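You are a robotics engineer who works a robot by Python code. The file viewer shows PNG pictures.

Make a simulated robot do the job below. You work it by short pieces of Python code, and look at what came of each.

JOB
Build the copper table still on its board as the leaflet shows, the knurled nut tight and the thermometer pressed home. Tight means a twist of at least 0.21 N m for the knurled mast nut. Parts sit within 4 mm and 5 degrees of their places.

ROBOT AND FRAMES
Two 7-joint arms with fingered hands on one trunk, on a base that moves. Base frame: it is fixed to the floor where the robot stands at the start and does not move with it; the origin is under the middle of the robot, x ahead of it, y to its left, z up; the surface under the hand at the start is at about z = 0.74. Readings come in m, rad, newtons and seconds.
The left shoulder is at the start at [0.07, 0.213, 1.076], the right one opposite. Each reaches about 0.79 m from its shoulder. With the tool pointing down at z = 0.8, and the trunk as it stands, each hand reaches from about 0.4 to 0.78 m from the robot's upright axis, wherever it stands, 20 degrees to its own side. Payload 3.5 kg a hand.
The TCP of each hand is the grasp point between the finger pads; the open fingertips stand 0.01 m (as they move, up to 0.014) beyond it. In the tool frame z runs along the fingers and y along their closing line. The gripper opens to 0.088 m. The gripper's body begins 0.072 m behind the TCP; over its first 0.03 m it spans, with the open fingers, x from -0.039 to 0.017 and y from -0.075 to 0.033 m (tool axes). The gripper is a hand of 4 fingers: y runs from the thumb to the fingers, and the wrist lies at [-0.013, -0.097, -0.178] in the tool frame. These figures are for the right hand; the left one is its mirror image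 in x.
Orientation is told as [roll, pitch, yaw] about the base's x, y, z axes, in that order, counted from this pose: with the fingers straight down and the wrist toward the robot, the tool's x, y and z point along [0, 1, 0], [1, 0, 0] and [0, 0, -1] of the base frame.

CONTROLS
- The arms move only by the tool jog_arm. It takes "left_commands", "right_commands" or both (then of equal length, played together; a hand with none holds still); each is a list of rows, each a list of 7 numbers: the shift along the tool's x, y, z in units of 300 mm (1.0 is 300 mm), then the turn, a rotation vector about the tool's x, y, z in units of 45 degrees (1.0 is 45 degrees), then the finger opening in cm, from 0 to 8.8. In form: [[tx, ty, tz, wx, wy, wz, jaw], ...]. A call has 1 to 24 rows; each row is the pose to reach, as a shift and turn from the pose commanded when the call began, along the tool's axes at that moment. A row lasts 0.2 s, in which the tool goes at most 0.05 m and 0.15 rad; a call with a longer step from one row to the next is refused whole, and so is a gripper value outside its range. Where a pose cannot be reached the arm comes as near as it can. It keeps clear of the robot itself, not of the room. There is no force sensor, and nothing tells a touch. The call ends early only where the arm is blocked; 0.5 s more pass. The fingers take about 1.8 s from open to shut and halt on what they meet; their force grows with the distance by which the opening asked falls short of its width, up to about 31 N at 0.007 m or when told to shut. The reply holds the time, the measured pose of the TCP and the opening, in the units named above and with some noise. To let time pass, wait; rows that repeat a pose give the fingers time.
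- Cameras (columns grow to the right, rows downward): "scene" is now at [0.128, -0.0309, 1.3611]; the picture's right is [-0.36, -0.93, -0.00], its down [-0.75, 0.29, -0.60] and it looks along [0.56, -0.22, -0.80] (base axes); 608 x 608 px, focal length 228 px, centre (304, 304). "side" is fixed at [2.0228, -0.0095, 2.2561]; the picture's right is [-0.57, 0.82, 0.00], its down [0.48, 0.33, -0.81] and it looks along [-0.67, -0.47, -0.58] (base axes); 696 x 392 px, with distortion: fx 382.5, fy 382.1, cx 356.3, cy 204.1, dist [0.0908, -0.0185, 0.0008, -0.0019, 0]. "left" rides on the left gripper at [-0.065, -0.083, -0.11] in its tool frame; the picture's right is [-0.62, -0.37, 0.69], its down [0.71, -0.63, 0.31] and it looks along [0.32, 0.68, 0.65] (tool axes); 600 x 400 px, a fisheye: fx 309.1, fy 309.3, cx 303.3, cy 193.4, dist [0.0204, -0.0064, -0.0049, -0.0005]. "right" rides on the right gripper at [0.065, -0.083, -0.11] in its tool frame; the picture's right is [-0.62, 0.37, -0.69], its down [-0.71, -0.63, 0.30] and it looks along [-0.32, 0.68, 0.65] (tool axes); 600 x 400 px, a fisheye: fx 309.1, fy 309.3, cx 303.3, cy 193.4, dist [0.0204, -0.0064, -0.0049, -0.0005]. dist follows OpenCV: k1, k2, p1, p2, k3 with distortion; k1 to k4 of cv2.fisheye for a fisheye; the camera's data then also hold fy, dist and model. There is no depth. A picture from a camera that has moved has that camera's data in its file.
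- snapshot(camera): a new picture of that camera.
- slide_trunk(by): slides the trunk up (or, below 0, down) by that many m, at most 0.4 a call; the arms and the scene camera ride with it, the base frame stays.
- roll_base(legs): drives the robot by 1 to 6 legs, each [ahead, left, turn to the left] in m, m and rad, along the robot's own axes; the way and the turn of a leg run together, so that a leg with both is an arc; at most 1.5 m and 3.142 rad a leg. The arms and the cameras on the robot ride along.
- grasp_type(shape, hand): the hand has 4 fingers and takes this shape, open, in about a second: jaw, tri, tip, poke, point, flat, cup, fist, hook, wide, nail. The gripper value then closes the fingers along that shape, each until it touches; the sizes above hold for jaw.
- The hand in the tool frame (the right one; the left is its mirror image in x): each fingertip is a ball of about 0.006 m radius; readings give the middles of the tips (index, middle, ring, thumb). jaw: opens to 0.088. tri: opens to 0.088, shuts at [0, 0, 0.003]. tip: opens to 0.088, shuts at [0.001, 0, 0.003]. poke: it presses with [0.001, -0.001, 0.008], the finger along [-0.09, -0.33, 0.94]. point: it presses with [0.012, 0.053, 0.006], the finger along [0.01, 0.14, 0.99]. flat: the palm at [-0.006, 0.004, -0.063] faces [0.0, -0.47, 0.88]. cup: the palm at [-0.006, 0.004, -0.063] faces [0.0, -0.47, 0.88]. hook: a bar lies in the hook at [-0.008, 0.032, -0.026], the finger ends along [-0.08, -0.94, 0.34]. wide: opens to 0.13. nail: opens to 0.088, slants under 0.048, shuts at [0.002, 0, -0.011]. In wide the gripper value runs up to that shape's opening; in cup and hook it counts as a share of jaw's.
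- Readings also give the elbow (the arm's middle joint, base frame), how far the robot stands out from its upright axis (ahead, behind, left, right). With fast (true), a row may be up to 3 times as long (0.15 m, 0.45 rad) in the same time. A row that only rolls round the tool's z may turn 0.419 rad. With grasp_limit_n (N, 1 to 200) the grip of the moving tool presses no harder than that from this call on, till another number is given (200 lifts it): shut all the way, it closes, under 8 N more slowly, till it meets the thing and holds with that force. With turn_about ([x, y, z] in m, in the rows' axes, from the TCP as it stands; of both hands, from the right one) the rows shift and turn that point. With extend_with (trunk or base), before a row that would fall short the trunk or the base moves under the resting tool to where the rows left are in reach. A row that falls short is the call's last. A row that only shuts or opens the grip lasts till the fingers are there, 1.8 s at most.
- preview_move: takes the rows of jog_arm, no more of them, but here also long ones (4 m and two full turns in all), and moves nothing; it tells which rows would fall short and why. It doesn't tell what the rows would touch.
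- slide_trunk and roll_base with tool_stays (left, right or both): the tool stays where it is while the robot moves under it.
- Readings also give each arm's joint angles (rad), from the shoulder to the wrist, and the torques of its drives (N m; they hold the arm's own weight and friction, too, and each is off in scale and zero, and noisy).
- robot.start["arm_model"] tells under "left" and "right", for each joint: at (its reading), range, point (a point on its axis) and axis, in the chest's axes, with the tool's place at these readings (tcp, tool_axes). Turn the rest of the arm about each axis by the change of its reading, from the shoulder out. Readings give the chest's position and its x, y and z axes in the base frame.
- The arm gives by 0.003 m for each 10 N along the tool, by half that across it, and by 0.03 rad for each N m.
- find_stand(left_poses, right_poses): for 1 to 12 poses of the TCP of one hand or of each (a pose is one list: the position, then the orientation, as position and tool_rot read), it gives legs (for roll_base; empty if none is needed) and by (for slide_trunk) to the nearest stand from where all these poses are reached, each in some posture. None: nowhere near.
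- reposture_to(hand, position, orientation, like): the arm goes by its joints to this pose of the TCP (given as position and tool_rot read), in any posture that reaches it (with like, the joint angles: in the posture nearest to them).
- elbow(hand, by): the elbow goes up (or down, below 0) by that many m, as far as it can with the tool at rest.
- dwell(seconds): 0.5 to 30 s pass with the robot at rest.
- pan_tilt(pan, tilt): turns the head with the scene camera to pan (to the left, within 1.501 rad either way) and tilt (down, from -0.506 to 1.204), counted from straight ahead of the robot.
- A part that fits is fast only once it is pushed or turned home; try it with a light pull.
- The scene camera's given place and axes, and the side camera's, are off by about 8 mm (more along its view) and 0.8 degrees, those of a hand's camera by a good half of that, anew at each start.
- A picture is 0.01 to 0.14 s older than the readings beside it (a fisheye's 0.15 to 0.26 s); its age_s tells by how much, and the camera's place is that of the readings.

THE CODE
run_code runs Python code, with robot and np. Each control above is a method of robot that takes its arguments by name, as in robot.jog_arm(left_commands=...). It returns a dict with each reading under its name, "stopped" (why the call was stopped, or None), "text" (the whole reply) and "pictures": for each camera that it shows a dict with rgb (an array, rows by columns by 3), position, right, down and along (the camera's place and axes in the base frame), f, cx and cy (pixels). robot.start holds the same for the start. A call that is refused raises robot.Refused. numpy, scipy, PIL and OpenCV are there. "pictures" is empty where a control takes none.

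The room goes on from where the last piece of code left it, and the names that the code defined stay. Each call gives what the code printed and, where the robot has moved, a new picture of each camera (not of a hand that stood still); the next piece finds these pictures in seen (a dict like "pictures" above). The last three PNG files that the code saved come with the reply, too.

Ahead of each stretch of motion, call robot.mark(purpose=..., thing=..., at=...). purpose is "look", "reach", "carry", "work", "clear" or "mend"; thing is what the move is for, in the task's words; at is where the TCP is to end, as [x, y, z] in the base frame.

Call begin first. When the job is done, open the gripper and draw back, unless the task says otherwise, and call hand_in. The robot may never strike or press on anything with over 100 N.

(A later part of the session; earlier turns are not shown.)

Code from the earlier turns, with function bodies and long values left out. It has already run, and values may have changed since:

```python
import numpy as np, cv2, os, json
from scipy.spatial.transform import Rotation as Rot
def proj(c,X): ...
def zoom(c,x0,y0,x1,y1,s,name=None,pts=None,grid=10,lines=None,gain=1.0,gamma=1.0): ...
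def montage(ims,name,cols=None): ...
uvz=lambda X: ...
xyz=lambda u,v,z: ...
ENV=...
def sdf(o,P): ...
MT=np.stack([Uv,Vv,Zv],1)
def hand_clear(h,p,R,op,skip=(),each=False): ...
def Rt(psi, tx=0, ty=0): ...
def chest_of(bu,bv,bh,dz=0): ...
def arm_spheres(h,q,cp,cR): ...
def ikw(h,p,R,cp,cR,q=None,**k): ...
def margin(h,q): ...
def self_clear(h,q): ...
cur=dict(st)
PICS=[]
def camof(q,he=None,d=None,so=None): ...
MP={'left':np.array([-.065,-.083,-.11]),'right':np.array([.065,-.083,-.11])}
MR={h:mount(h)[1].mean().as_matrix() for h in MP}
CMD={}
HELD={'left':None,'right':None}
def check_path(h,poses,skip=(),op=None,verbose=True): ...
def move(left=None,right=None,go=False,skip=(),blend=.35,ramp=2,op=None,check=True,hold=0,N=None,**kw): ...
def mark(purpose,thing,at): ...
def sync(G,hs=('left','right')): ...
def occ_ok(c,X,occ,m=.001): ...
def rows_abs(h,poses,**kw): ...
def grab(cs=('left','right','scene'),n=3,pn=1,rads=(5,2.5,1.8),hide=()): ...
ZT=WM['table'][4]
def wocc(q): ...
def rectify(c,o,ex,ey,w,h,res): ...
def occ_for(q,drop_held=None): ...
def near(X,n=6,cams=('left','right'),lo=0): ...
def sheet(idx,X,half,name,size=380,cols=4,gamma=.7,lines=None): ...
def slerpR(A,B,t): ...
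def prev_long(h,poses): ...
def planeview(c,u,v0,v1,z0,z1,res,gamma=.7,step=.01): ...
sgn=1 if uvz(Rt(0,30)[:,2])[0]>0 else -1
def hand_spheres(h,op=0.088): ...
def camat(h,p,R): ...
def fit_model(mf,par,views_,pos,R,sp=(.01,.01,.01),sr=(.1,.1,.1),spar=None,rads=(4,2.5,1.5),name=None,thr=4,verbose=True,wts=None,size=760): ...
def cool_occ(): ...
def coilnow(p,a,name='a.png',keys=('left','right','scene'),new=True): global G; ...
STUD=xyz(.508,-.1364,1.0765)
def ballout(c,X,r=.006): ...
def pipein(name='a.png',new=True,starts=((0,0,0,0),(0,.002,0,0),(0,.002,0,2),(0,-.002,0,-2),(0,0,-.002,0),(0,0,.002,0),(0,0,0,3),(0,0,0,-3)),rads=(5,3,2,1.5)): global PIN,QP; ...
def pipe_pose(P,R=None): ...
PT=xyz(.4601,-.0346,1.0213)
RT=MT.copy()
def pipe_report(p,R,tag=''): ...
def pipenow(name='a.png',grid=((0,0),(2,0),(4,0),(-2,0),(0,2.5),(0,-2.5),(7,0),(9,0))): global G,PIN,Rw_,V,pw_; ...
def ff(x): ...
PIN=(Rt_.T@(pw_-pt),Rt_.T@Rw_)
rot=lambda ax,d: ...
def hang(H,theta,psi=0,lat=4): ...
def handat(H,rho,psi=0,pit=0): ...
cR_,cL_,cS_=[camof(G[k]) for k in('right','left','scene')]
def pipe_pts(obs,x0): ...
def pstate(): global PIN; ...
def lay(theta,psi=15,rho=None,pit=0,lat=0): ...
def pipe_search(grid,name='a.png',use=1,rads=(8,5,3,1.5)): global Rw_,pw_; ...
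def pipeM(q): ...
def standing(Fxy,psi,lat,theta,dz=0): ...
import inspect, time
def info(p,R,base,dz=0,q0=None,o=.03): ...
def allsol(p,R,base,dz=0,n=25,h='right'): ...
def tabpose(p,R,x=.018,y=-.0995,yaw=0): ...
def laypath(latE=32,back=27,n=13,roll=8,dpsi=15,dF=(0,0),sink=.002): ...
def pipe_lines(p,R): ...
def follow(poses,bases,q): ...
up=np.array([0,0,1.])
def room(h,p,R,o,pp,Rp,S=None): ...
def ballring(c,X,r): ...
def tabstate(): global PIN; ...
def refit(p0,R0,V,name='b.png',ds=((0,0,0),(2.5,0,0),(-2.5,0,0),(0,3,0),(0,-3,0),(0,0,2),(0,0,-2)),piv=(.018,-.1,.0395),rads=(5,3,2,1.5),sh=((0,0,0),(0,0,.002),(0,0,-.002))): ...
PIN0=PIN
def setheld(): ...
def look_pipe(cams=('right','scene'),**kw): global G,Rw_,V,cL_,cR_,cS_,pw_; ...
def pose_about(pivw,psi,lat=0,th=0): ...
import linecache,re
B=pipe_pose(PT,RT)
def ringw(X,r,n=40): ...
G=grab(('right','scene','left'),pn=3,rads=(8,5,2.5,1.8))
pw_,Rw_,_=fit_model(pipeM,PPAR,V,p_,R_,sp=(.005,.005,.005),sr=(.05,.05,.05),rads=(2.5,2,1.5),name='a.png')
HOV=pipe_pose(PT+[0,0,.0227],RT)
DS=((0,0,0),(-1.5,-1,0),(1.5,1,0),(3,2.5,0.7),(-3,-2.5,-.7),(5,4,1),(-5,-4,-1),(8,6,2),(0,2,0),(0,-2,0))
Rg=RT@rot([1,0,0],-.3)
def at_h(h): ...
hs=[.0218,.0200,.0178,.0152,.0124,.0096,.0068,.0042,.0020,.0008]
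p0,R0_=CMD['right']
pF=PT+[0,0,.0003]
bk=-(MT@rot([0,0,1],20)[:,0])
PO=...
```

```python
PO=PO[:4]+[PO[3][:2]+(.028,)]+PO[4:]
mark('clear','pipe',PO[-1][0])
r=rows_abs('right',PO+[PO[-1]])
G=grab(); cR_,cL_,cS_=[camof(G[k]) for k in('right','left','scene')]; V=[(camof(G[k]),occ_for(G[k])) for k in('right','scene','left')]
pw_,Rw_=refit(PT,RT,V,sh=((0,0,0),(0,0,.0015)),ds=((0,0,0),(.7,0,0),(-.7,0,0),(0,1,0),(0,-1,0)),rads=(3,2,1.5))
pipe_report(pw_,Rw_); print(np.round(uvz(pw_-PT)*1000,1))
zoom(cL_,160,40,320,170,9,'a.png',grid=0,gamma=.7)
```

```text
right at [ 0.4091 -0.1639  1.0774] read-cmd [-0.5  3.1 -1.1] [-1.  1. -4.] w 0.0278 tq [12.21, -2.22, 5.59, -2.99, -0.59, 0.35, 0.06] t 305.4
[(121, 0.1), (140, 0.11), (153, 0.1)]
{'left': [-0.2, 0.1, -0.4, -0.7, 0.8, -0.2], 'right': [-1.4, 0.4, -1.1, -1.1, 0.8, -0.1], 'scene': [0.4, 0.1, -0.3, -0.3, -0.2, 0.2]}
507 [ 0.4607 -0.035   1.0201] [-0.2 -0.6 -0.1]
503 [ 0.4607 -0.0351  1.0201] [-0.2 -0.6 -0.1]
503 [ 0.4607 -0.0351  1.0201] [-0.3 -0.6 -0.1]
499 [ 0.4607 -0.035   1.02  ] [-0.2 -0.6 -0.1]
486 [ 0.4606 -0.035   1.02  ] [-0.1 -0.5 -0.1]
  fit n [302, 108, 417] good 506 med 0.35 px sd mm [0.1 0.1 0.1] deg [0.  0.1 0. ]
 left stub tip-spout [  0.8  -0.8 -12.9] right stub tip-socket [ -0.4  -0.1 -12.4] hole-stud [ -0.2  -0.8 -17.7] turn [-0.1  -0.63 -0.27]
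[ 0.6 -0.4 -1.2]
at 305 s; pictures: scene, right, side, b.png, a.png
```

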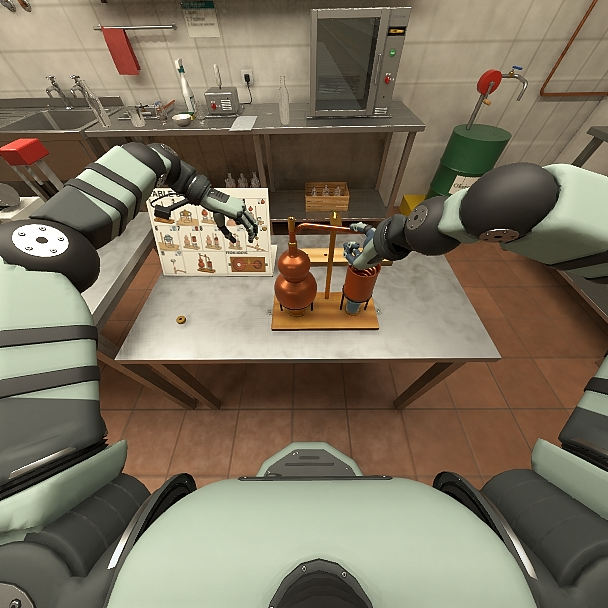

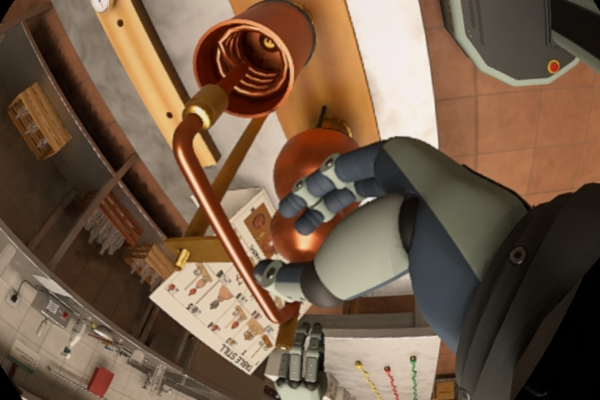

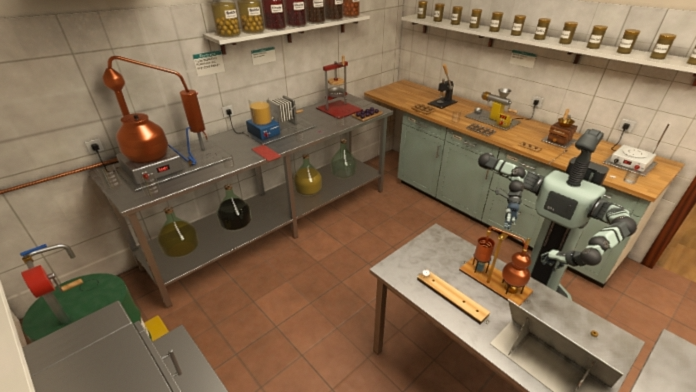

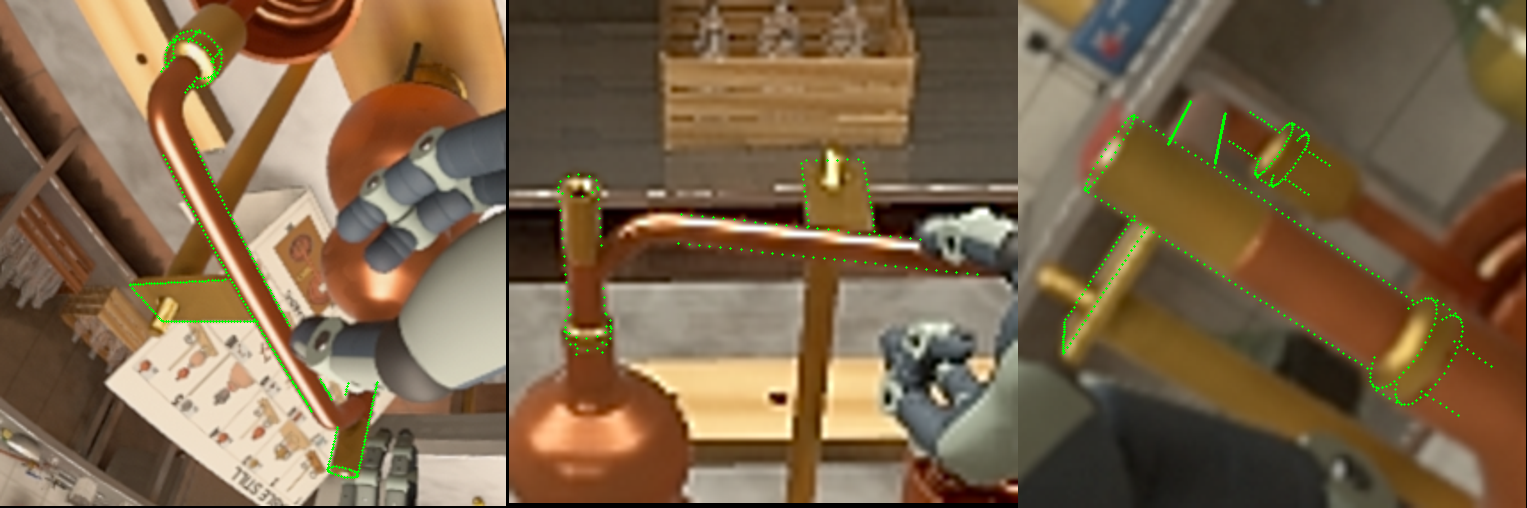

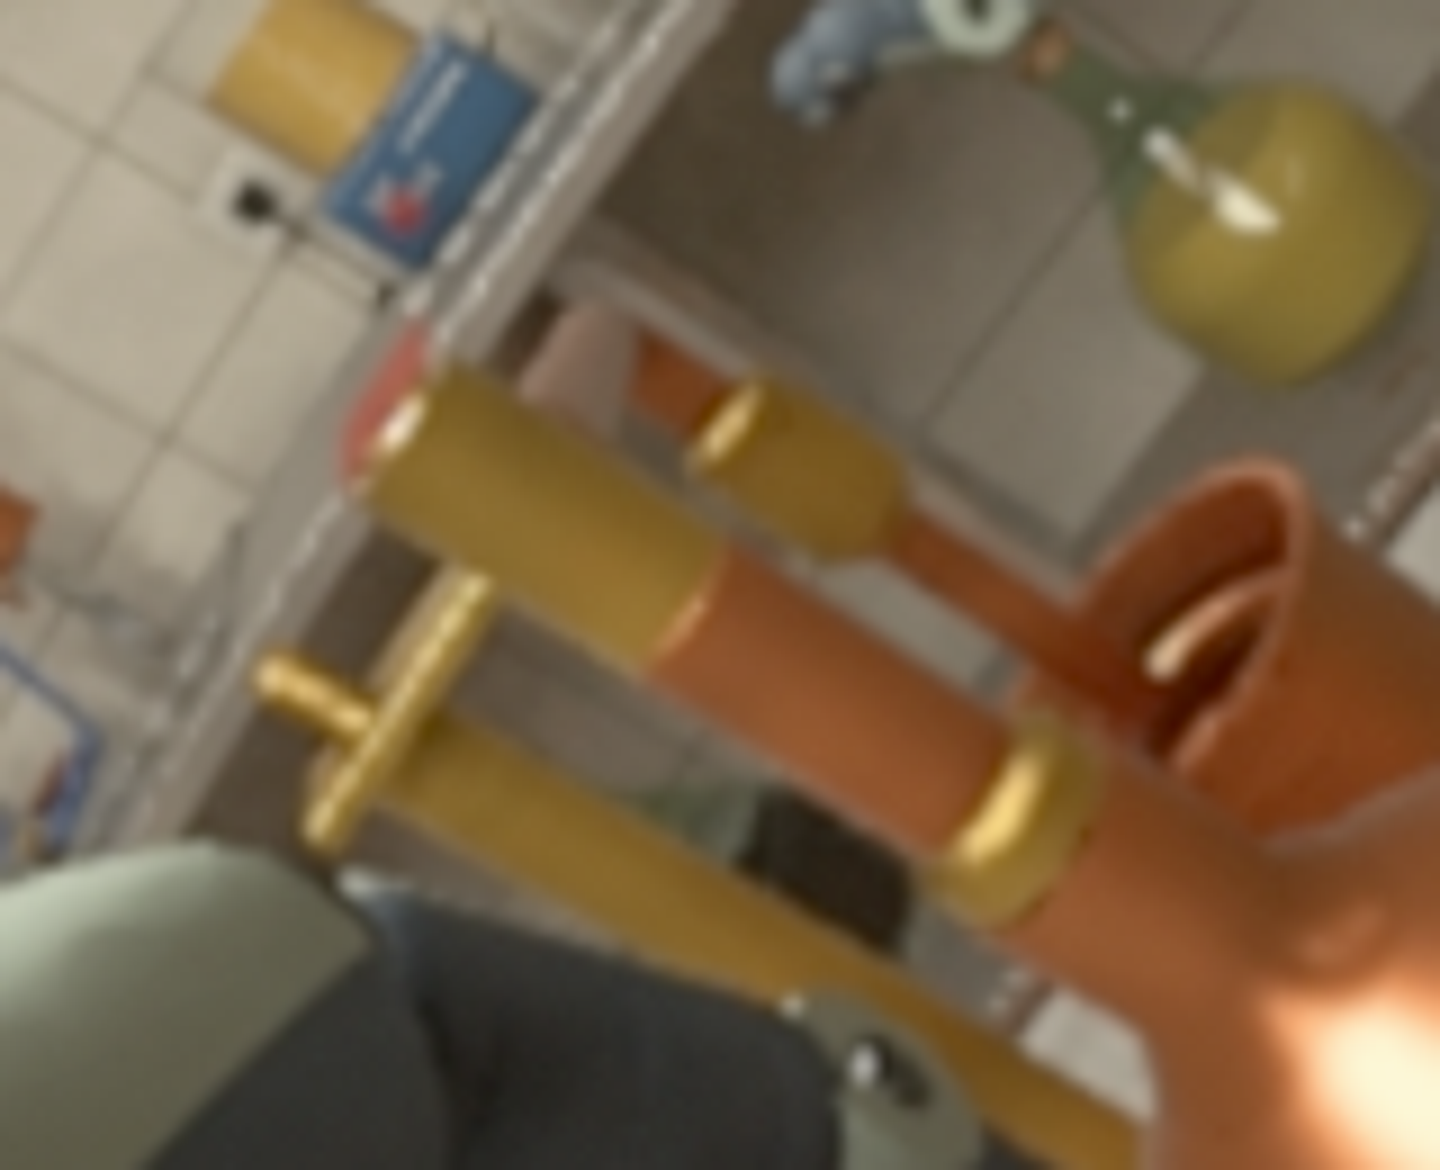

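```python
PIPE=(pw_.copy(),Rw_.copy())
print(ENV['nut'],ENV['thermo'],ENV['leaf'],ENV['mast']); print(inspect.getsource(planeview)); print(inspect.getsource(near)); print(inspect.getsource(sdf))
NUT=xyz(.4244,.3405,.748)
best=[]
for i,q in enumerate(PICS):
    c=camof(q); uv=proj(c,NUT)[0]; H_,W_=c['rgb'].shape[:2]
    if 10<uv[0]<W_-10 and 10<uv[1]<H_-10 and (NUT-c['position'])@c['along']>0 and occ_ok(c,NUT[None],q['occ']).all(): best.append((round(c['f']/np.linalg.norm(NUT-c['position'])/1000,2),i,q['cam']))
best.sort(reverse=True); print(best[:20])
sheet([b[1] for b in best[:8]],NUT,.026,'a.png')
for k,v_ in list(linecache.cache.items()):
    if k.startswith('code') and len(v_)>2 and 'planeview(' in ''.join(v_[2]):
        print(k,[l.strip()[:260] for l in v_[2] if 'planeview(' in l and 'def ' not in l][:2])
```

```text
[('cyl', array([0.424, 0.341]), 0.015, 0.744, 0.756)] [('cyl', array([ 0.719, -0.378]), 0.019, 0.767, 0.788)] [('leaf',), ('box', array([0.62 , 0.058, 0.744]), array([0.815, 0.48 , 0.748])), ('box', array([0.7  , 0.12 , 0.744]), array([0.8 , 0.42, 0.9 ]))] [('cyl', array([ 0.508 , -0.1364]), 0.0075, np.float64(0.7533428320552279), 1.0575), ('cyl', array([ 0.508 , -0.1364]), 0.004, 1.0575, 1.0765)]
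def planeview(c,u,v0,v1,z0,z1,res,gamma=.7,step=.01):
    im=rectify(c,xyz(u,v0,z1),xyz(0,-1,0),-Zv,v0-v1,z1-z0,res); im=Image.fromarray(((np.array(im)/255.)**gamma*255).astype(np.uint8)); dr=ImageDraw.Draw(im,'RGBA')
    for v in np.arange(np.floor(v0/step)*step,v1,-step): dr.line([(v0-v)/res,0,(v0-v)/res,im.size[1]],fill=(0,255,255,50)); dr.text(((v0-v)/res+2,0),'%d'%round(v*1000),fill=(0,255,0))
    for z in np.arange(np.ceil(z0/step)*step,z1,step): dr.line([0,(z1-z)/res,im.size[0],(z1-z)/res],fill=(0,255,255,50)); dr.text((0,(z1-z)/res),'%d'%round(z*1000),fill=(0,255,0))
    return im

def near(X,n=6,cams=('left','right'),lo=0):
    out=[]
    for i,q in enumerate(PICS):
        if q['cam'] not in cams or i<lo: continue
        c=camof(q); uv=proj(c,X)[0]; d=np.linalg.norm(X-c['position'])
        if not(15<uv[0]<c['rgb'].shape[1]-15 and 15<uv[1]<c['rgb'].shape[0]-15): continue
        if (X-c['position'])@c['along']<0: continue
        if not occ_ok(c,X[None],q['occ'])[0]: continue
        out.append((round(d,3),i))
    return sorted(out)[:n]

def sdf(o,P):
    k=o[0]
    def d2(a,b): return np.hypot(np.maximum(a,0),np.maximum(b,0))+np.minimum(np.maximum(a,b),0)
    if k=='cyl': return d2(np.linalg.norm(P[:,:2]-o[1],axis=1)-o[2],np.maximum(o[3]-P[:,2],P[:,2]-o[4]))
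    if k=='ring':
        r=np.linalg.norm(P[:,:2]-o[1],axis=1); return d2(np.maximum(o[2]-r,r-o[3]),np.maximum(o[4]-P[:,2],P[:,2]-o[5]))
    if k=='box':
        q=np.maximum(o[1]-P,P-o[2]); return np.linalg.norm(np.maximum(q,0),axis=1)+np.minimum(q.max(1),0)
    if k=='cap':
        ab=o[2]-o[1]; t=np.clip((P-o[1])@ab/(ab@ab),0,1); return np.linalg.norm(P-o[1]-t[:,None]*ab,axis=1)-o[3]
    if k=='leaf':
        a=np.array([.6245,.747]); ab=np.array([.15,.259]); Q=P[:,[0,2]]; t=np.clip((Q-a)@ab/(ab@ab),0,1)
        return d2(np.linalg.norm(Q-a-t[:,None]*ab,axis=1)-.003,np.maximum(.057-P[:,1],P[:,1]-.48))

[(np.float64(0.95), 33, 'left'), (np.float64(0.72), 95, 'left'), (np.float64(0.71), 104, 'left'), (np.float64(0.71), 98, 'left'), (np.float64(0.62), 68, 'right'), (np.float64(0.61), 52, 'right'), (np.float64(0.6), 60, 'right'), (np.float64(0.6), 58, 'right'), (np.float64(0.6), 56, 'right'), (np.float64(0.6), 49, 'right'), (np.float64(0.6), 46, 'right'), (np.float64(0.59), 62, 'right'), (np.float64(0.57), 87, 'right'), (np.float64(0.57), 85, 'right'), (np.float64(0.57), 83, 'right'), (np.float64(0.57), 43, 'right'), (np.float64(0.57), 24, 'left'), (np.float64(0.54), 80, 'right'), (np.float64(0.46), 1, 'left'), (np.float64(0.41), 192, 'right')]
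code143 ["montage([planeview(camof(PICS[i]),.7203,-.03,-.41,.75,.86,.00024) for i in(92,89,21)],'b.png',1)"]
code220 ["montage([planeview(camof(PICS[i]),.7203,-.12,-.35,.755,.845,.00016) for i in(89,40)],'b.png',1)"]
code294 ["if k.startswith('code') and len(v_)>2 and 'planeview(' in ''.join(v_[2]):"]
at 305 s; pictures: a.png
```

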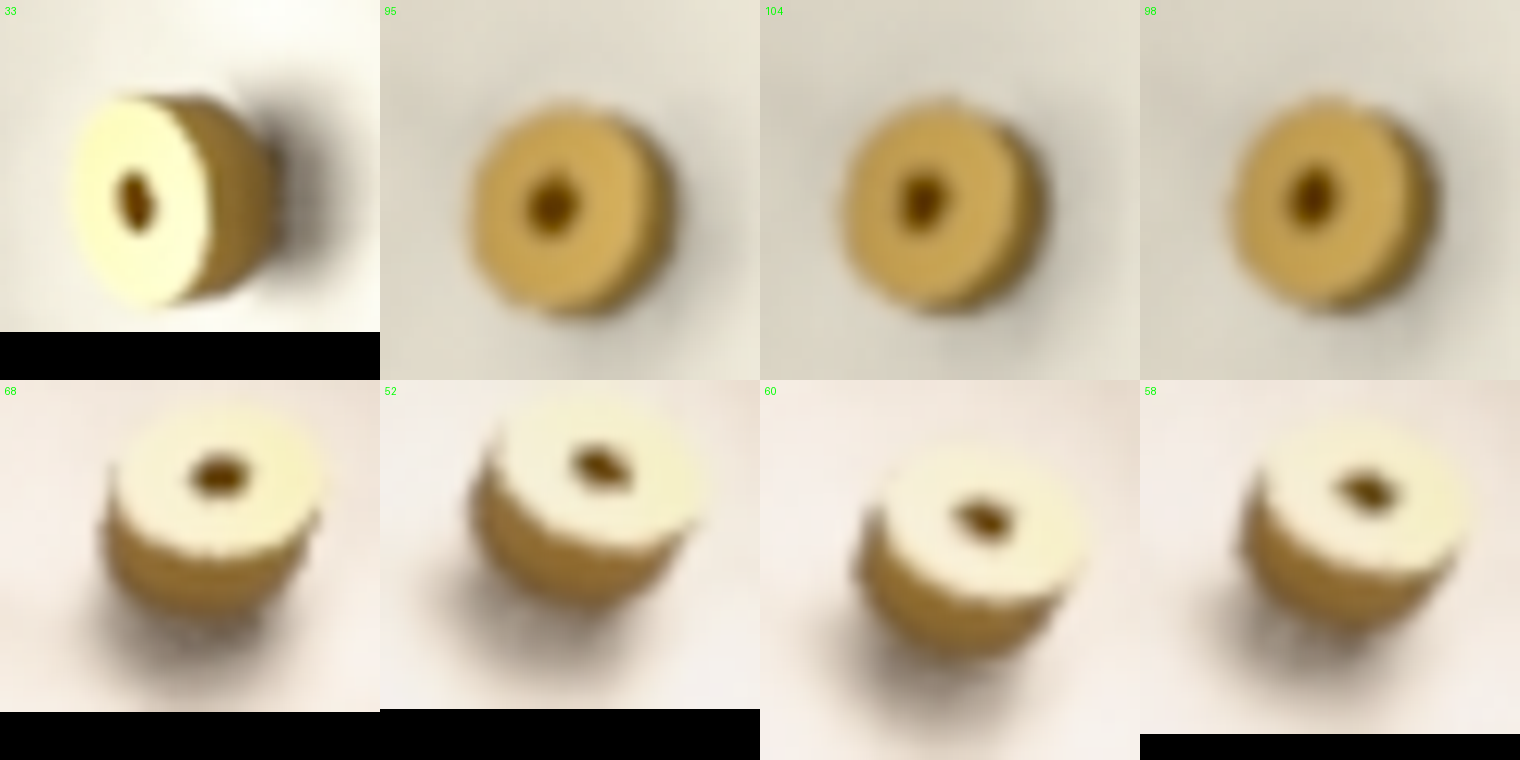

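```python
la=np.array([.6245,.747]); lb=np.array([.15,.259]); ld=lb/np.linalg.norm(lb); LH=np.linalg.norm(lb)
def leafpt(v,s): return xyz(la[0]+ld[0]*s,v,la[1]+ld[1]*s)
nrm=MT@np.array([-ld[1],0,ld[0]])
def bestleaf(v,s,n=4):
    X=leafpt(v,s); o=[]
    for i,q in enumerate(PICS):
        c=camof(q); d=c['position']-X; D=np.linalg.norm(d)
        if -d@c['along']<0: continue
        Xs=np.array([leafpt(v+a,s+b) for a in(-.03,0,.03) for b in(-.025,0,.025)])+nrm*.006
        if occ_ok(c,Xs,q['occ']).all(): o.append((round(float(c['f']/D*np.sqrt(max(d@nrm/D,0))/1000),2),i))
    return sorted(o,reverse=True)[:n]
ims=[]
for v,s in((.10,.135),(.42,.05),(.31,.05),(.15,.05)):
    b=bestleaf(v,s); print(v,s,b)
    for _,i in b[:2]:
        im=rectify(camof(PICS[i]),leafpt(v+.075,s+.055),xyz(0,-1,0),-MT@np.array([ld[0],0,ld[1]]),.15,.11,.0003); ims.append(im)
montage(ims,'a.png',3)
```

```text
0.1 0.135 [(0.78, 24), (0.72, 72), (0.72, 70), (0.72, 68)]
0.42 0.05 [(0.28, 192), (0.24, 103), (0.24, 99), (0.24, 96)]
0.31 0.05 [(0.5, 66), (0.5, 64), (0.49, 54), (0.49, 52)]
0.15 0.05 [(0.98, 33), (0.65, 72), (0.65, 70), (0.65, 68)]
at 305 s; pictures: a.png
```

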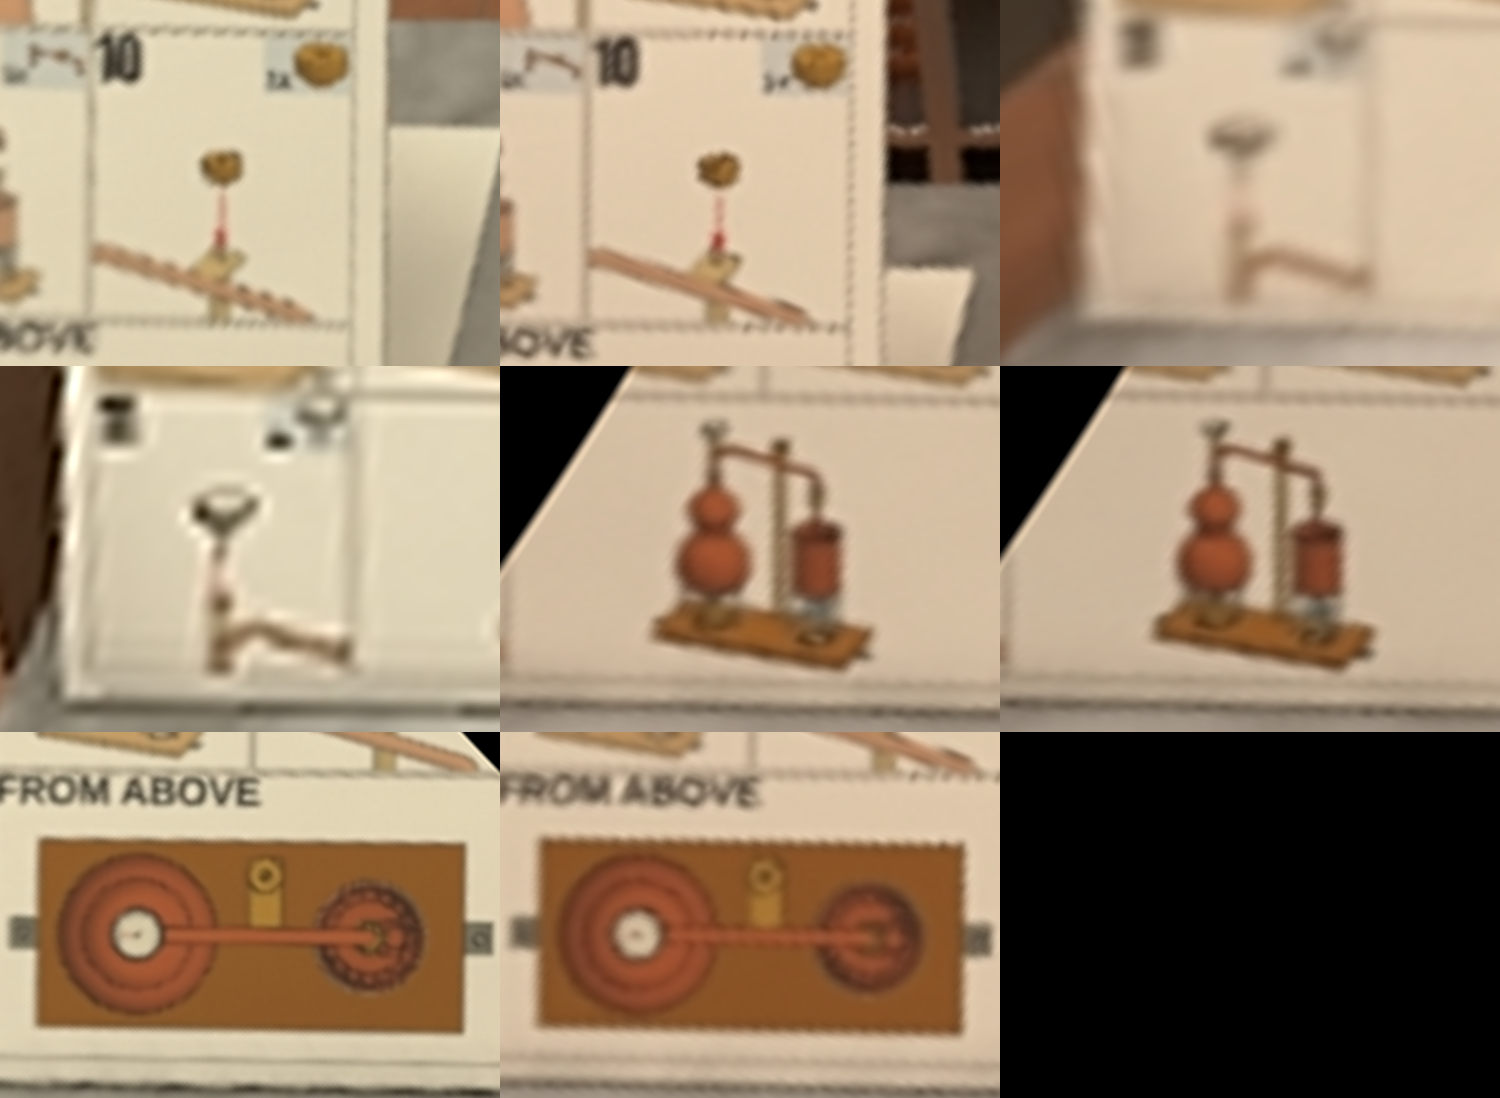

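```python
ims=[]
for i in(33,72,70,24):
    try: ims.append(rectify(camof(PICS[i]),leafpt(.145,.075),xyz(0,-1,0),-MT@np.array([ld[0],0,ld[1]]),.06,.06,.00012))
    except Exception as e: print(e)
rs=[i for i,q in enumerate(PICS) if q['cam']=='right' and q['rd']['t']>288]; print([(i,PICS[i]['rd']['t']) for i in rs])
for i in(rs[0],rs[-1]):
    ims.append(rectify(camof(PICS[i]),xyz(.46+.06,-.22+.06,.94),xyz(0,-1,0),xyz(-1,0,0),.12,.12,.00024))
montage(ims,'a.png',3)
```

```text
[(217, 289.4), (220, 291.5), (223, 291.5), (226, 294.3), (229, 296.2), (232, 298.1), (235, 300.8), (239, 305.4)]
at 305 s; pictures: a.png
```

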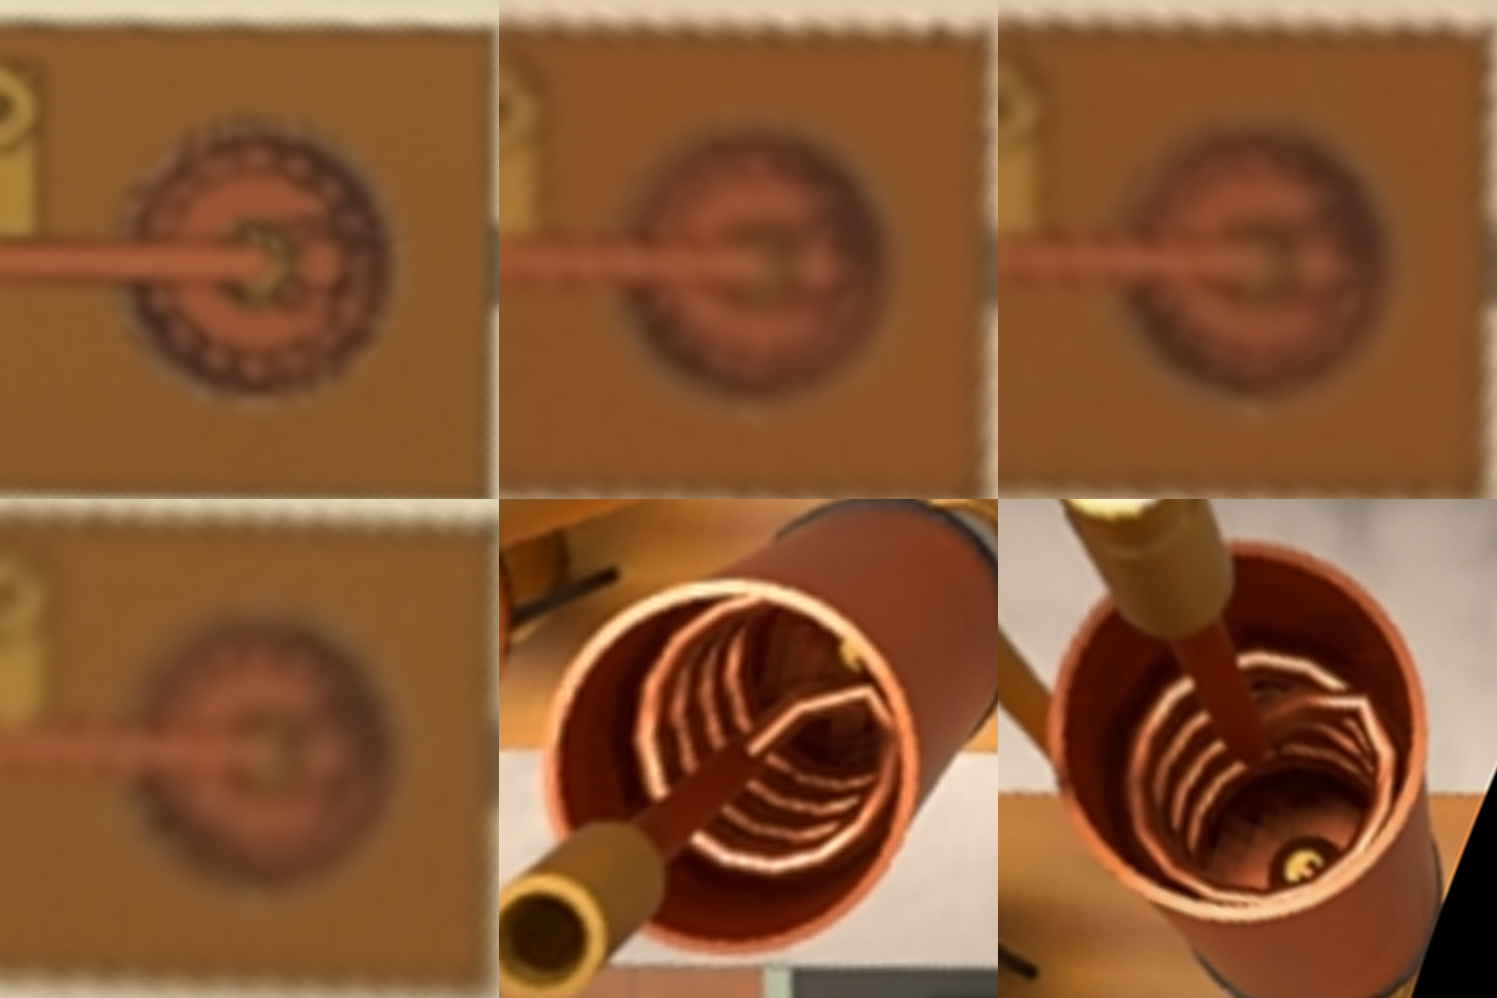

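```python
def nutM(q):
    r,z0,z1,rh,rhub=q
    return [('tube',[(0,0,z0),(0,0,z1)],r,1),('circ',(0,0,z1),r),('circ',(0,0,z0),r),('circ',(0,0,z1),rh),('occ',[(x,y,(z0+z1)/2,(z1-z0)/2/.88*.95) for rr in(0.001,.005,.009) for t in np.linspace(0,2*np.pi,14,endpoint=False) for x,y in[(rr*np.cos(t),rr*np.sin(t))]])]
VN=[(camof(PICS[i]),None) for i in(33,95,104,68,52,60)]
pn,Rn_,NPAR=fit_model(nutM,[.015,.004,.015,.004,.007],VN,xyz(.4244,.3405,ZT),MT,sp=(.005,.005,.0002),sr=(.001,.001,.001),spar=[.002,.003,.003,.001,0],rads=(2.5,2,1.5),name='a.png',size=380)
print(np.round(uvz(pn),4),NPAR)
def psirange(h,p,base,dz,mmin=.12,step=15,seeds=None):
    cp,cR=chest_of(*base,dz); best=(0,0,0)
    for psi0 in seeds or ((-45,) if h=='left' else (45,)):
        q0,e=ikw(h,p,Rt(psi0),cp,cR,np.array([2.1,.4,.8,1.4,.5,-.8,-1.2]),it=60,center=.01)
        if e>.001: continue
        ends=[]
        for sg in(1,-1):
            q=q0; a=psi0
            for k in range(16):
                q1,e=ikw(h,p,Rt(a+sg*step),cp,cR,q,it=20,center=.01)
                if e>.001 or margin(h,q1)<mmin or self_clear(h,q1)<.03 or q1[3]<.45: break
                q=q1; a+=sg*step
            ends.append(a)
        if ends[0]-ends[1]>best[0]: best=(ends[0]-ends[1],ends[0],ends[1])
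    return best
PNUT=xyz(.508,-.1364,1.073); t0=time.time()
for dz in(0,.1,.19):
    for bu in(-.03,.03):
        print(dz,bu,[(bv,psirange('left',PNUT,(bu,bv,0),dz)) for bv in(-.30,-.23,-.17,-.10,-.03)])
print(time.time()-t0)
```

```text
fit n [76, 65, 65, 52, 50, 58] good 292 med 0.27 px sd mm [0.1 0.1 0.2] deg [0.1 0.1 0.1]
[0.4242 0.3425 0.7401] [0.01354637 0.00528825 0.01597505 0.00356997 0.007     ]
0 -0.03 [(-0.3, (180, 60, -120)), (-0.23, (150, 30, -120)), (-0.17, (150, 30, -120)), (-0.1, (135, 15, -120)), (-0.03, (90, -15, -105))]
0 0.03 [(-0.3, (165, 15, -150)), (-0.23, (180, 30, -150)), (-0.17, (180, 30, -150)), (-0.1, (165, 15, -150)), (-0.03, (135, 0, -135))]
0.1 -0.03 [(-0.3, (195, 45, -150)), (-0.23, (210, 60, -150)), (-0.17, (180, 30, -150)), (-0.1, (150, 15, -135)), (-0.03, (90, -15, -105))]
0.1 0.03 [(-0.3, (285, 60, -225)), (-0.23, (270, 45, -225)), (-0.17, (225, 45, -180)), (-0.1, (180, 15, -165)), (-0.03, (135, 0, -135))]
0.19 -0.03 [(-0.3, (255, 75, -180)), (-0.23, (225, 60, -165)), (-0.17, (180, 30, -150)), (-0.1, (150, 15, -135)), (-0.03, (105, -15, -120))]
0.19 0.03 [(-0.3, (285, 90, -195)), (-0.23, (255, 60, -195)), (-0.17, (240, 45, -195)), (-0.1, (180, 15, -165)), (-0.03, (135, 0, -135))]
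3.4858431816101074
at 305 s; pictures: a.png
```

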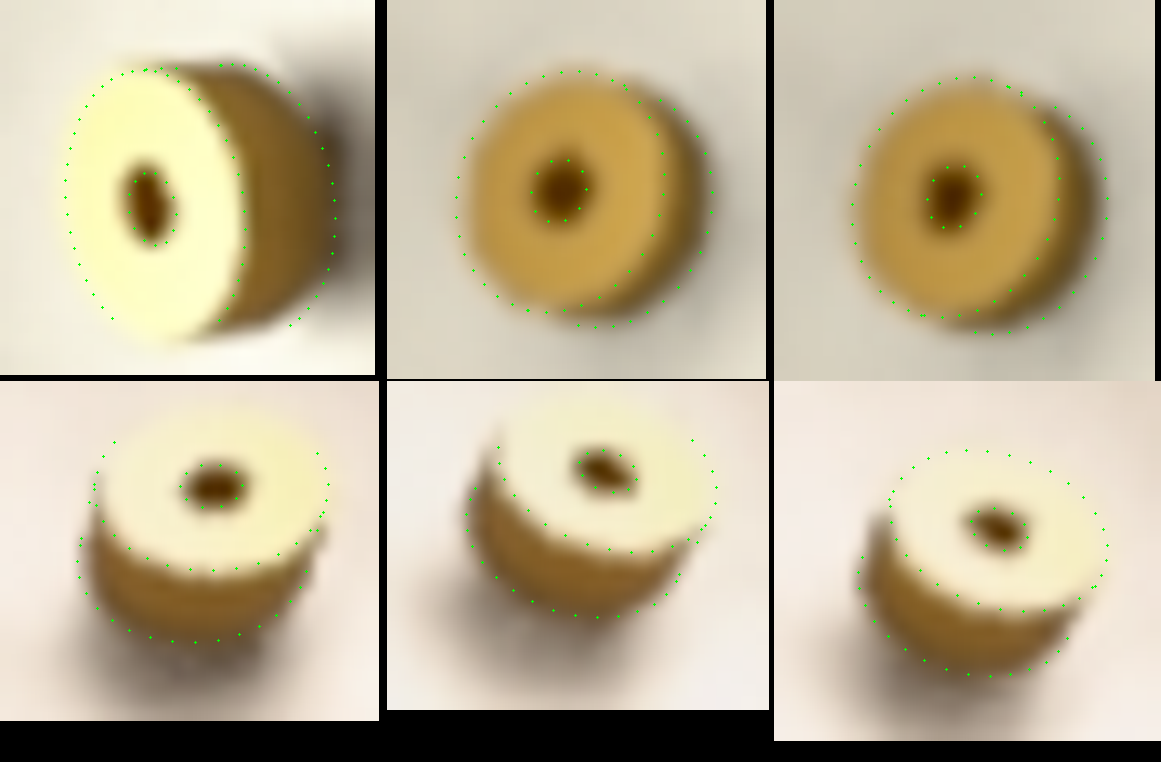

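```python
def wS(p,r=None): return [('cap',uvz(a),uvz(b),rr) for a,b,rr in p]
P_=lambda L:PIPE[0]+PIPE[1]@np.array(L)
ENV['pipe']=wS([(P_((0,0,0)),P_((0,0,.0625)),.0075),(P_((0,-.004,.031)),P_((0,-.03,.052)),.0056),(P_((0,-.03,.052)),P_((0,-.18,.0315)),.0056),(P_((0,-.1853,.027)),P_((0,-.1853,0)),.0056)])+[('box',np.array([.46,-.1495,1.0575]),np.array([.5205,-.1235,1.0617]))]
ENV['nut']=[('cyl',np.array([.4242,.3425]),.0137,.7401,.756)]
ST3=(.03,-.24,0); DZ3=.11; cp3,cR3=chest_of(*ST3,DZ3)
print(psirange('left',PNUT,ST3,DZ3))
# left sweep
SW=[]; q=np.array([2.1,.4,.8,1.4,.5,-.8,-1.2]); q,e=ikw('left',PNUT,Rt(-45),cp3,cR3,q,it=60,center=.01); qmid=q
for sg,rg in((1,range(-45,46,15)),(-1,range(-45,-226,-15))):
    q=qmid
    for a in rg:
        q,e=ikw('left',PNUT,Rt(a),cp3,cR3,q,it=20,center=.01); S=hand_spheres('left',.04); SW+= [np.c_[PNUT+S[:,:3]@Rt(a).T,S[:,3]],arm_spheres('left',q,cp3,cR3)[0]]
        if a%45==0: print(a,np.round(q,2),round(e,4),round(margin('left',q),2))
SW=np.concatenate(SW)
pr,Rr=CMD['right']; qr=np.array(cur['right_joint angles']); RTH=Rt(30)
rv=Rot.from_matrix(Rr.T@RTH).as_rotvec(); print(np.degrees(np.linalg.norm(rv)),rv/np.linalg.norm(rv))
ax7=np.array([0,.6,.8])
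if rv@ax7>0: rv=rv*(1-2*np.pi/np.linalg.norm(rv))
qs=qr
for s in np.linspace(0,1,6):
    R=Rr@Rot.from_rotvec(rv*s).as_matrix(); qs,e=ikw('right',xyz(.55,-.35,1.05),R,cp3,cR3,qs,it=60,center=.01); print(round(s,1),np.round(MT.T@R[:,2],2),np.round(qs,2),round(e,4))
```

```text
(285, 60, -225)
-45 [ 2.41  0.67  0.88  2.02  0.62 -0.18 -0.93] 0.0 0.5
0 [2.47 0.39 0.95 2.09 1.   0.04 0.05] 0.0 0.42
45 [ 2.47 -0.    0.91  1.84  1.29 -0.31  0.77] 0.0 0.18
-45 [ 2.41  0.67  0.88  2.02  0.62 -0.18 -0.93] 0.0 0.5
-90 [ 2.31  0.6   0.83  1.7   0.45 -0.78 -1.67] 0.0 0.66
-135 [ 2.26  0.27  0.61  1.35  0.27 -1.39 -2.26] 0.0 0.62
-180 [ 2.23 -0.04  0.32  1.13 -0.26 -1.75 -2.56] 0.0 0.26
-225 [ 2.24 -0.28  0.03  1.08 -1.01 -1.8  -2.68] 0.0 0.12
169.90560594099662 [0.01118714 0.65842544 0.75256282]
0.0 [ 0.9   0.41 -0.14] [1.86 0.88 1.4  2.22 0.93 0.39 2.49] 0.0
0.2 [ 0.64  0.74 -0.18] [1.87 0.96 1.35 2.18 0.85 0.29 1.7 ] 0.0
0.4 [ 0.29  0.87 -0.39] [1.93 0.96 1.3  2.08 0.83 0.15 0.98] 0.0
0.6 [-0.01  0.74 -0.67] [2.   0.88 1.25 1.97 0.86 0.05 0.33] 0.0
0.8 [-0.12  0.4  -0.91] [ 2.09  0.77  1.19  1.9   0.87 -0.   -0.27] 0.0
1.0 [ 0. -0. -1.] [ 2.17  0.67  1.12  1.9   0.86  0.01 -0.82] 0.0
at 305 s; pictures: none, as the robot has not moved
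```

```python
NT=xyz(.508,-.1364,1.075); tg=np.array([NT+MT@d for d in((.025,0,0),(-.025,0,0),(0,0,.035),(0,0,-.02),(0,0,0))])
PTH=xyz(.72,-.379,.86); out=[]; SWs=SW[::2]
for s in np.linspace(0,1,11):
  for dl in(-30,-15,0,15,30,45,60):
   for pt_ in(-20,0,20):
    R=rot([0,0,1],dl)@Rr@Rot.from_rotvec(rv*s).as_matrix(); hd=np.cross(R[:,2]*.88+R[:,1]*.48,up); hd/=np.linalg.norm(hd); R=rot(hd,pt_)@R
    for az_ in(-120,-105,-90,-75,-60):
     for D in(.2,.25):
      for el in(0,12):
        cpos=NT+MT@(D*np.array([np.cos(np.radians(az_))*np.cos(np.radians(el)),np.sin(np.radians(az_))*np.cos(np.radians(el)),np.sin(np.radians(el))]))
        p=cpos-R@MP['right']; d=R.T@(NT-cpos)/D
        if d@MR['right'][:,2]<.72: continue
        c=camat('right',p,R); U_=proj(c,tg)
        if U_[:,1].min()<15 or U_[:,1].max()>385 or U_[:,0].min()<50: continue
        S=hand_spheres('right',.05); S=np.c_[p+S[:,:3]@R.T,S[:,3]*1.15]
        if not occ_ok(c,tg,S[:-7]).all(): continue
        ang=lambda Ra,Rb:np.linalg.norm(Rot.from_matrix(Ra.T@Rb).as_rotvec())
        out.append((np.linalg.norm(p-PTH)+np.linalg.norm(p-pr)+.2*(ang(Rr,R)+ang(R,RTH))+D*.8,s,dl,pt_,az_,D,el,p,R,S))
out.sort(key=lambda o:o[0]); print(len(out)); n=0; CAND=[]
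for o in out:
    p,R,S=o[7:]; dsw=(np.linalg.norm(S[:,None,:3]-SWs[None,:,:3],axis=2)-S[:,3][:,None]-SWs[:,3][None]).min(); hc=hand_clear('right',p,R,.05)[0]
    if dsw<.035 or hc<.04: continue
    q,e=ikw('right',p,R,cp3,cR3,np.array([1.95,.9,1.3,2.1,.85,.15,2.5-3.3*o[1]]),it=50,center=.01)
    if e<.001 and margin('right',q)>.25:
        Sa=arm_spheres('right',q,cp3,cR3)[0]; dsa=(np.linalg.norm(Sa[:,None,:3]-SWs[None,:,:3],axis=2)-Sa[:,3][:,None]-SWs[:,3][None]).min()
        if dsa<.035: continue
        print(n,np.round(o[:7],2).tolist(),np.round(uvz(p),3),np.round(MT.T@R[:,2],2),'sweep %.3f %.3f clear %.3f margin %.2f'%(dsw,dsa,hc,margin('right',q)),np.round(q,1)); CAND.append((p,R)); n+=1
        if n>14: break
```

```text
259
0 [1.28, 1.0, 45.0, 20.0, -105.0, 0.2, 12.0] [ 0.55  -0.231  1.042] [ 0.09  0.33 -0.94] sweep 0.037 0.081 clear 0.055 margin 0.83 [ 1.8  0.6  1.3  1.7  0.4 -0.3 -1.6]
1 [1.3, 0.3, 30.0, 20.0, -75.0, 0.2, 12.0] [ 0.552 -0.209  1.018] [-0.01  1.    0.06] sweep 0.044 0.127 clear 0.049 margin 0.70 [ 1.6  0.7  1.3  1.8  0.2 -0.1  0.8]
2 [1.31, 1.0, 60.0, 20.0, -90.0, 0.2, 12.0] [ 0.573 -0.216  1.042] [ 0.    0.34 -0.94] sweep 0.037 0.098 clear 0.054 margin 0.85 [ 1.8  0.4  1.3  1.3  0.4 -0.7 -1.8]
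3 [1.31, 1.0, 30.0, 20.0, -120.0, 0.25, 12.0] [ 0.5   -0.281  1.052] [ 0.17  0.3  -0.94] sweep 0.047 0.124 clear 0.050 margin 0.41 [ 1.9  0.9  1.3  2.1  0.5  0.  -1.4]
4 [1.33, 0.3, 15.0, 20.0, -90.0, 0.25, 12.0] [ 0.532 -0.267  1.028] [0.25 0.97 0.06] sweep 0.086 0.161 clear 0.058 margin 0.40 [1.6 0.9 1.3 2.1 0.2 0.3 0.9]
5 [1.33, 1.0, 45.0, 20.0, -105.0, 0.25, 12.0] [ 0.537 -0.278  1.052] [ 0.09  0.33 -0.94] sweep 0.056 0.125 clear 0.075 margin 0.74 [ 1.8  0.8  1.3  1.8  0.5 -0.4 -1.6]
6 [1.33, 0.3, 45.0, 20.0, -60.0, 0.2, 12.0] [ 0.57  -0.195  1.018] [-0.26  0.96  0.06] sweep 0.044 0.135 clear 0.055 margin 0.97 [ 1.6  0.6  1.3  1.5  0.2 -0.5  0.7]
7 [1.33, 0.2, 15.0, 20.0, -90.0, 0.25, 12.0] [ 0.534 -0.255  1.045] [0.43 0.89 0.16] sweep 0.073 0.140 clear 0.053 margin 0.35 [1.6 0.9 1.3 2.2 0.2 0.4 1.2]
8 [1.34, 0.4, 30.0, 20.0, -90.0, 0.25, 12.0] [ 0.509 -0.278  1.015] [-0.17  0.98 -0.08] sweep 0.108 0.186 clear 0.048 margin 0.55 [ 1.6  1.   1.2  2.   0.2 -0.2  0.4]
9 [1.34, 0.3, 60.0, 20.0, -60.0, 0.2, 12.0] [ 0.542 -0.208  1.018] [-0.5   0.86  0.06] sweep 0.049 0.147 clear 0.053 margin 0.92 [ 1.6  0.5  1.2  1.4  0.3 -0.8  0.5]
10 [1.34, 0.3, 30.0, 20.0, -75.0, 0.25, 12.0] [ 0.565 -0.257  1.028] [-0.01  1.    0.06] sweep 0.086 0.161 clear 0.080 margin 0.73 [ 1.6  0.8  1.3  1.8  0.2 -0.2  0.7]
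11 [1.35, 1.0, 60.0, 20.0, -90.0, 0.25, 12.0] [ 0.573 -0.265  1.052] [ 0.    0.34 -0.94] sweep 0.072 0.138 clear 0.092 margin 0.96 [ 1.8  0.6  1.3  1.4  0.5 -0.8 -1.8]
12 [1.35, 0.2, 30.0, 20.0, -75.0, 0.25, 12.0] [ 0.564 -0.244  1.045] [0.18 0.97 0.16] sweep 0.073 0.140 clear 0.072 margin 0.64 [ 1.6  0.8  1.3  1.9  0.2 -0.1  1.1]
13 [1.35, 0.4, 45.0, 20.0, -75.0, 0.25, 12.0] [ 0.545 -0.273  1.015] [-0.42  0.91 -0.08] sweep 0.108 0.191 clear 0.070 margin 0.96 [ 1.6  0.8  1.2  1.6  0.3 -0.6  0.3]
14 [1.35, 0.3, 45.0, 20.0, -75.0, 0.25, 12.0] [ 0.535 -0.262  1.028] [-0.26  0.96  0.06] sweep 0.090 0.177 clear 0.062 margin 0.82 [ 1.6  0.8  1.3  1.7  0.3 -0.5  0.6]
at 305 s; pictures: none, as the robot has not moved
```

```python
sync(G)
pr,Rr=CMD['right']; rv=Rot.from_matrix(Rr.T@Rt(20)).as_rotvec()
if rv@ax7>0: rv=rv*(1-2*np.pi/np.linalg.norm(rv))
print(np.degrees(np.linalg.norm(rv)))
Rs=lambda s:Rr@Rot.from_rotvec(rv*s).as_matrix()
WR=[(xyz(.398,-.205,1.090),Rs(.3),.036),(xyz(.405,-.245,1.092),Rs(.65),.044),(xyz(.42,-.27,1.085),Rs(1),.05)]
NG=lambda X,R,dz=0:(np.r_[X[:2],ZT+.0136+dz]-R[:,1]*.001,R)
RN=Rt(0); pre=NG(pn,RN,.038)
WL=[(xyz(.445,.25,.93),Rt(-45,4*sgn),.038),(pre[0]+up*.035+MT@[.002,-.012,0],Rt(-6),.038),(pre[0],RN,.038)]
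PO=move(left=WL,right=WR)
print([round(float(np.linalg.norm(Rot.from_matrix(a[1].T@b[1]).as_rotvec())),3) for a,b in zip(PO['right'][:-1],PO['right'][1:])])
```

```text
sync left [-0.4  0.4  0.1] [0. 0. 0.]
sync right [0.4 0.7 0.7] [-0.  1. -2.]
182.64179679956572
left 25 rows; hand (0.028, 'nut', 24) arm (0.193, 'table', 24) held (9.0,) ikerr 0.0000 margin 0.54 [ 2.01  1.16  0.75  1.61  0.55  0.12 -1.14]
right 25 rows; hand (0.038, 'pipe', 0) arm (0.206, 'pipe', 0) held (9.0,) ikerr 0.0000 margin 0.30 [ 2.53  0.7   1.01  1.64  1.05 -0.36 -0.89]
preview: right hand would fall short: row 24 (row 24: joint 5, 7 at its end (1 is at the shoulder); short by 0.001 m and 2.496 rad; another posture of the arm reaches the last pose; with extend_with the robot looks for a place from which the rows are in reach)
MORE THAN 24 ROWS: 25
[0.094, 0.138, 0.14, 0.14, 0.14, 0.14, 0.14, 0.14, 0.14, 0.14, 0.14, 0.14, 0.14, 0.14, 0.14, 0.14, 0.14, 0.14, 0.14, 0.14, 0.14, 0.138, 0.094, 0.031]
at 305 s; pictures: scene, side
```

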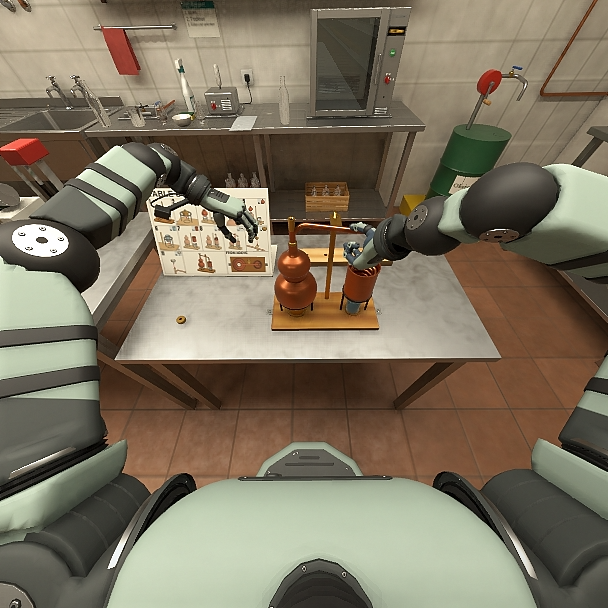

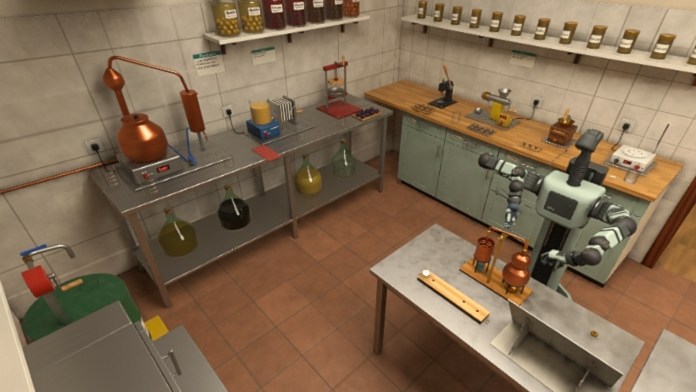

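```python
WR=[(xyz(.398,-.205,1.090),Rs(.27),.036),(xyz(.405,-.245,1.092),Rs(.58),.044),(xyz(.42,-.27,1.085),Rs(.875),.05)]
PO=move(left=WL,right=WR,N=22,hold=2)
mx=[max(float(np.linalg.norm(Rot.from_matrix(a[1].T@b[1]).as_rotvec())) for a,b in zip(PO[h][:-1],PO[h][1:])) for h in PO]; print(mx)
if max(mx)<.149:
    mark('reach','knurled nut',NG(pn,RN)[0])
    r=move(left=WL,right=WR,N=22,hold=2,go=True,check=False)
    G=grab(); cR_,cL_,cS_=[camof(G[k]) for k in('right','left','scene')]
    pn,Rn_,NPAR=fit_model(nutM,NPAR,[(cL_,wocc(G['left'])),(cS_,None)]+VN[:2],pn,MT,sp=(.005,.005,.0002),sr=(.001,.001,.001),spar=[.002,.003,.003,.001,0],rads=(5,3,2,1.5),name='a.png')
    print(np.round(uvz(pn),4),NPAR)
```

```text
left 24 rows; hand (0.028, 'nut', 21) arm (0.193, 'table', 21) held (9.0,) ikerr 0.0000 margin 0.54 [ 2.    1.16  0.75  1.61  0.56  0.12 -1.14]
right 24 rows; hand (0.038, 'pipe', 0) arm (0.206, 'pipe', 0) held (9.0,) ikerr 0.0000 margin 0.30 [ 2.49  0.74  1.06  1.61  1.09 -0.38 -0.56]
preview: every row is in reach
[0.13996768413963723, 0.14004958185904484]
left at [0.4232 0.3425 0.7917] read-cmd mm [ 1.1  1.  -0. ] mrad [-1.  3. -0.] w 0.0376 t 311.0
right at [ 0.42  -0.27   1.085] read-cmd mm [-2.   2.4 -2.8] mrad [-4. -1. -8.] w 0.0481 t 311.0
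NOTE ["left joints allow a turn about the tool's z of: [1.745, -1.92]", "right joints allow a turn about the tool's z of: [1.396, -2.094]"]
[(5, 0.14), (143, 0.09), (188, 0.11)]
{'left': [0.3, -0.1, 0.1, 0.1, 0.1, -0.1], 'right': [-0.7, -0.1, -1.1, -1.1, -1.6, -0.6], 'scene': [0.3, 0.2, -0.2, -0.3, -0.0, 0.2]}
  fit n [71, 32, 80, 75] good 158 med 0.34 px sd mm [0.1 0.1 0.2] deg [0.1 0.1 0.1]
[0.4241 0.3421 0.7401] [0.01403514 0.00616886 0.01648797 0.00366691 0.007     ]
at 311 s; pictures: scene, right, left, side, a.png
```

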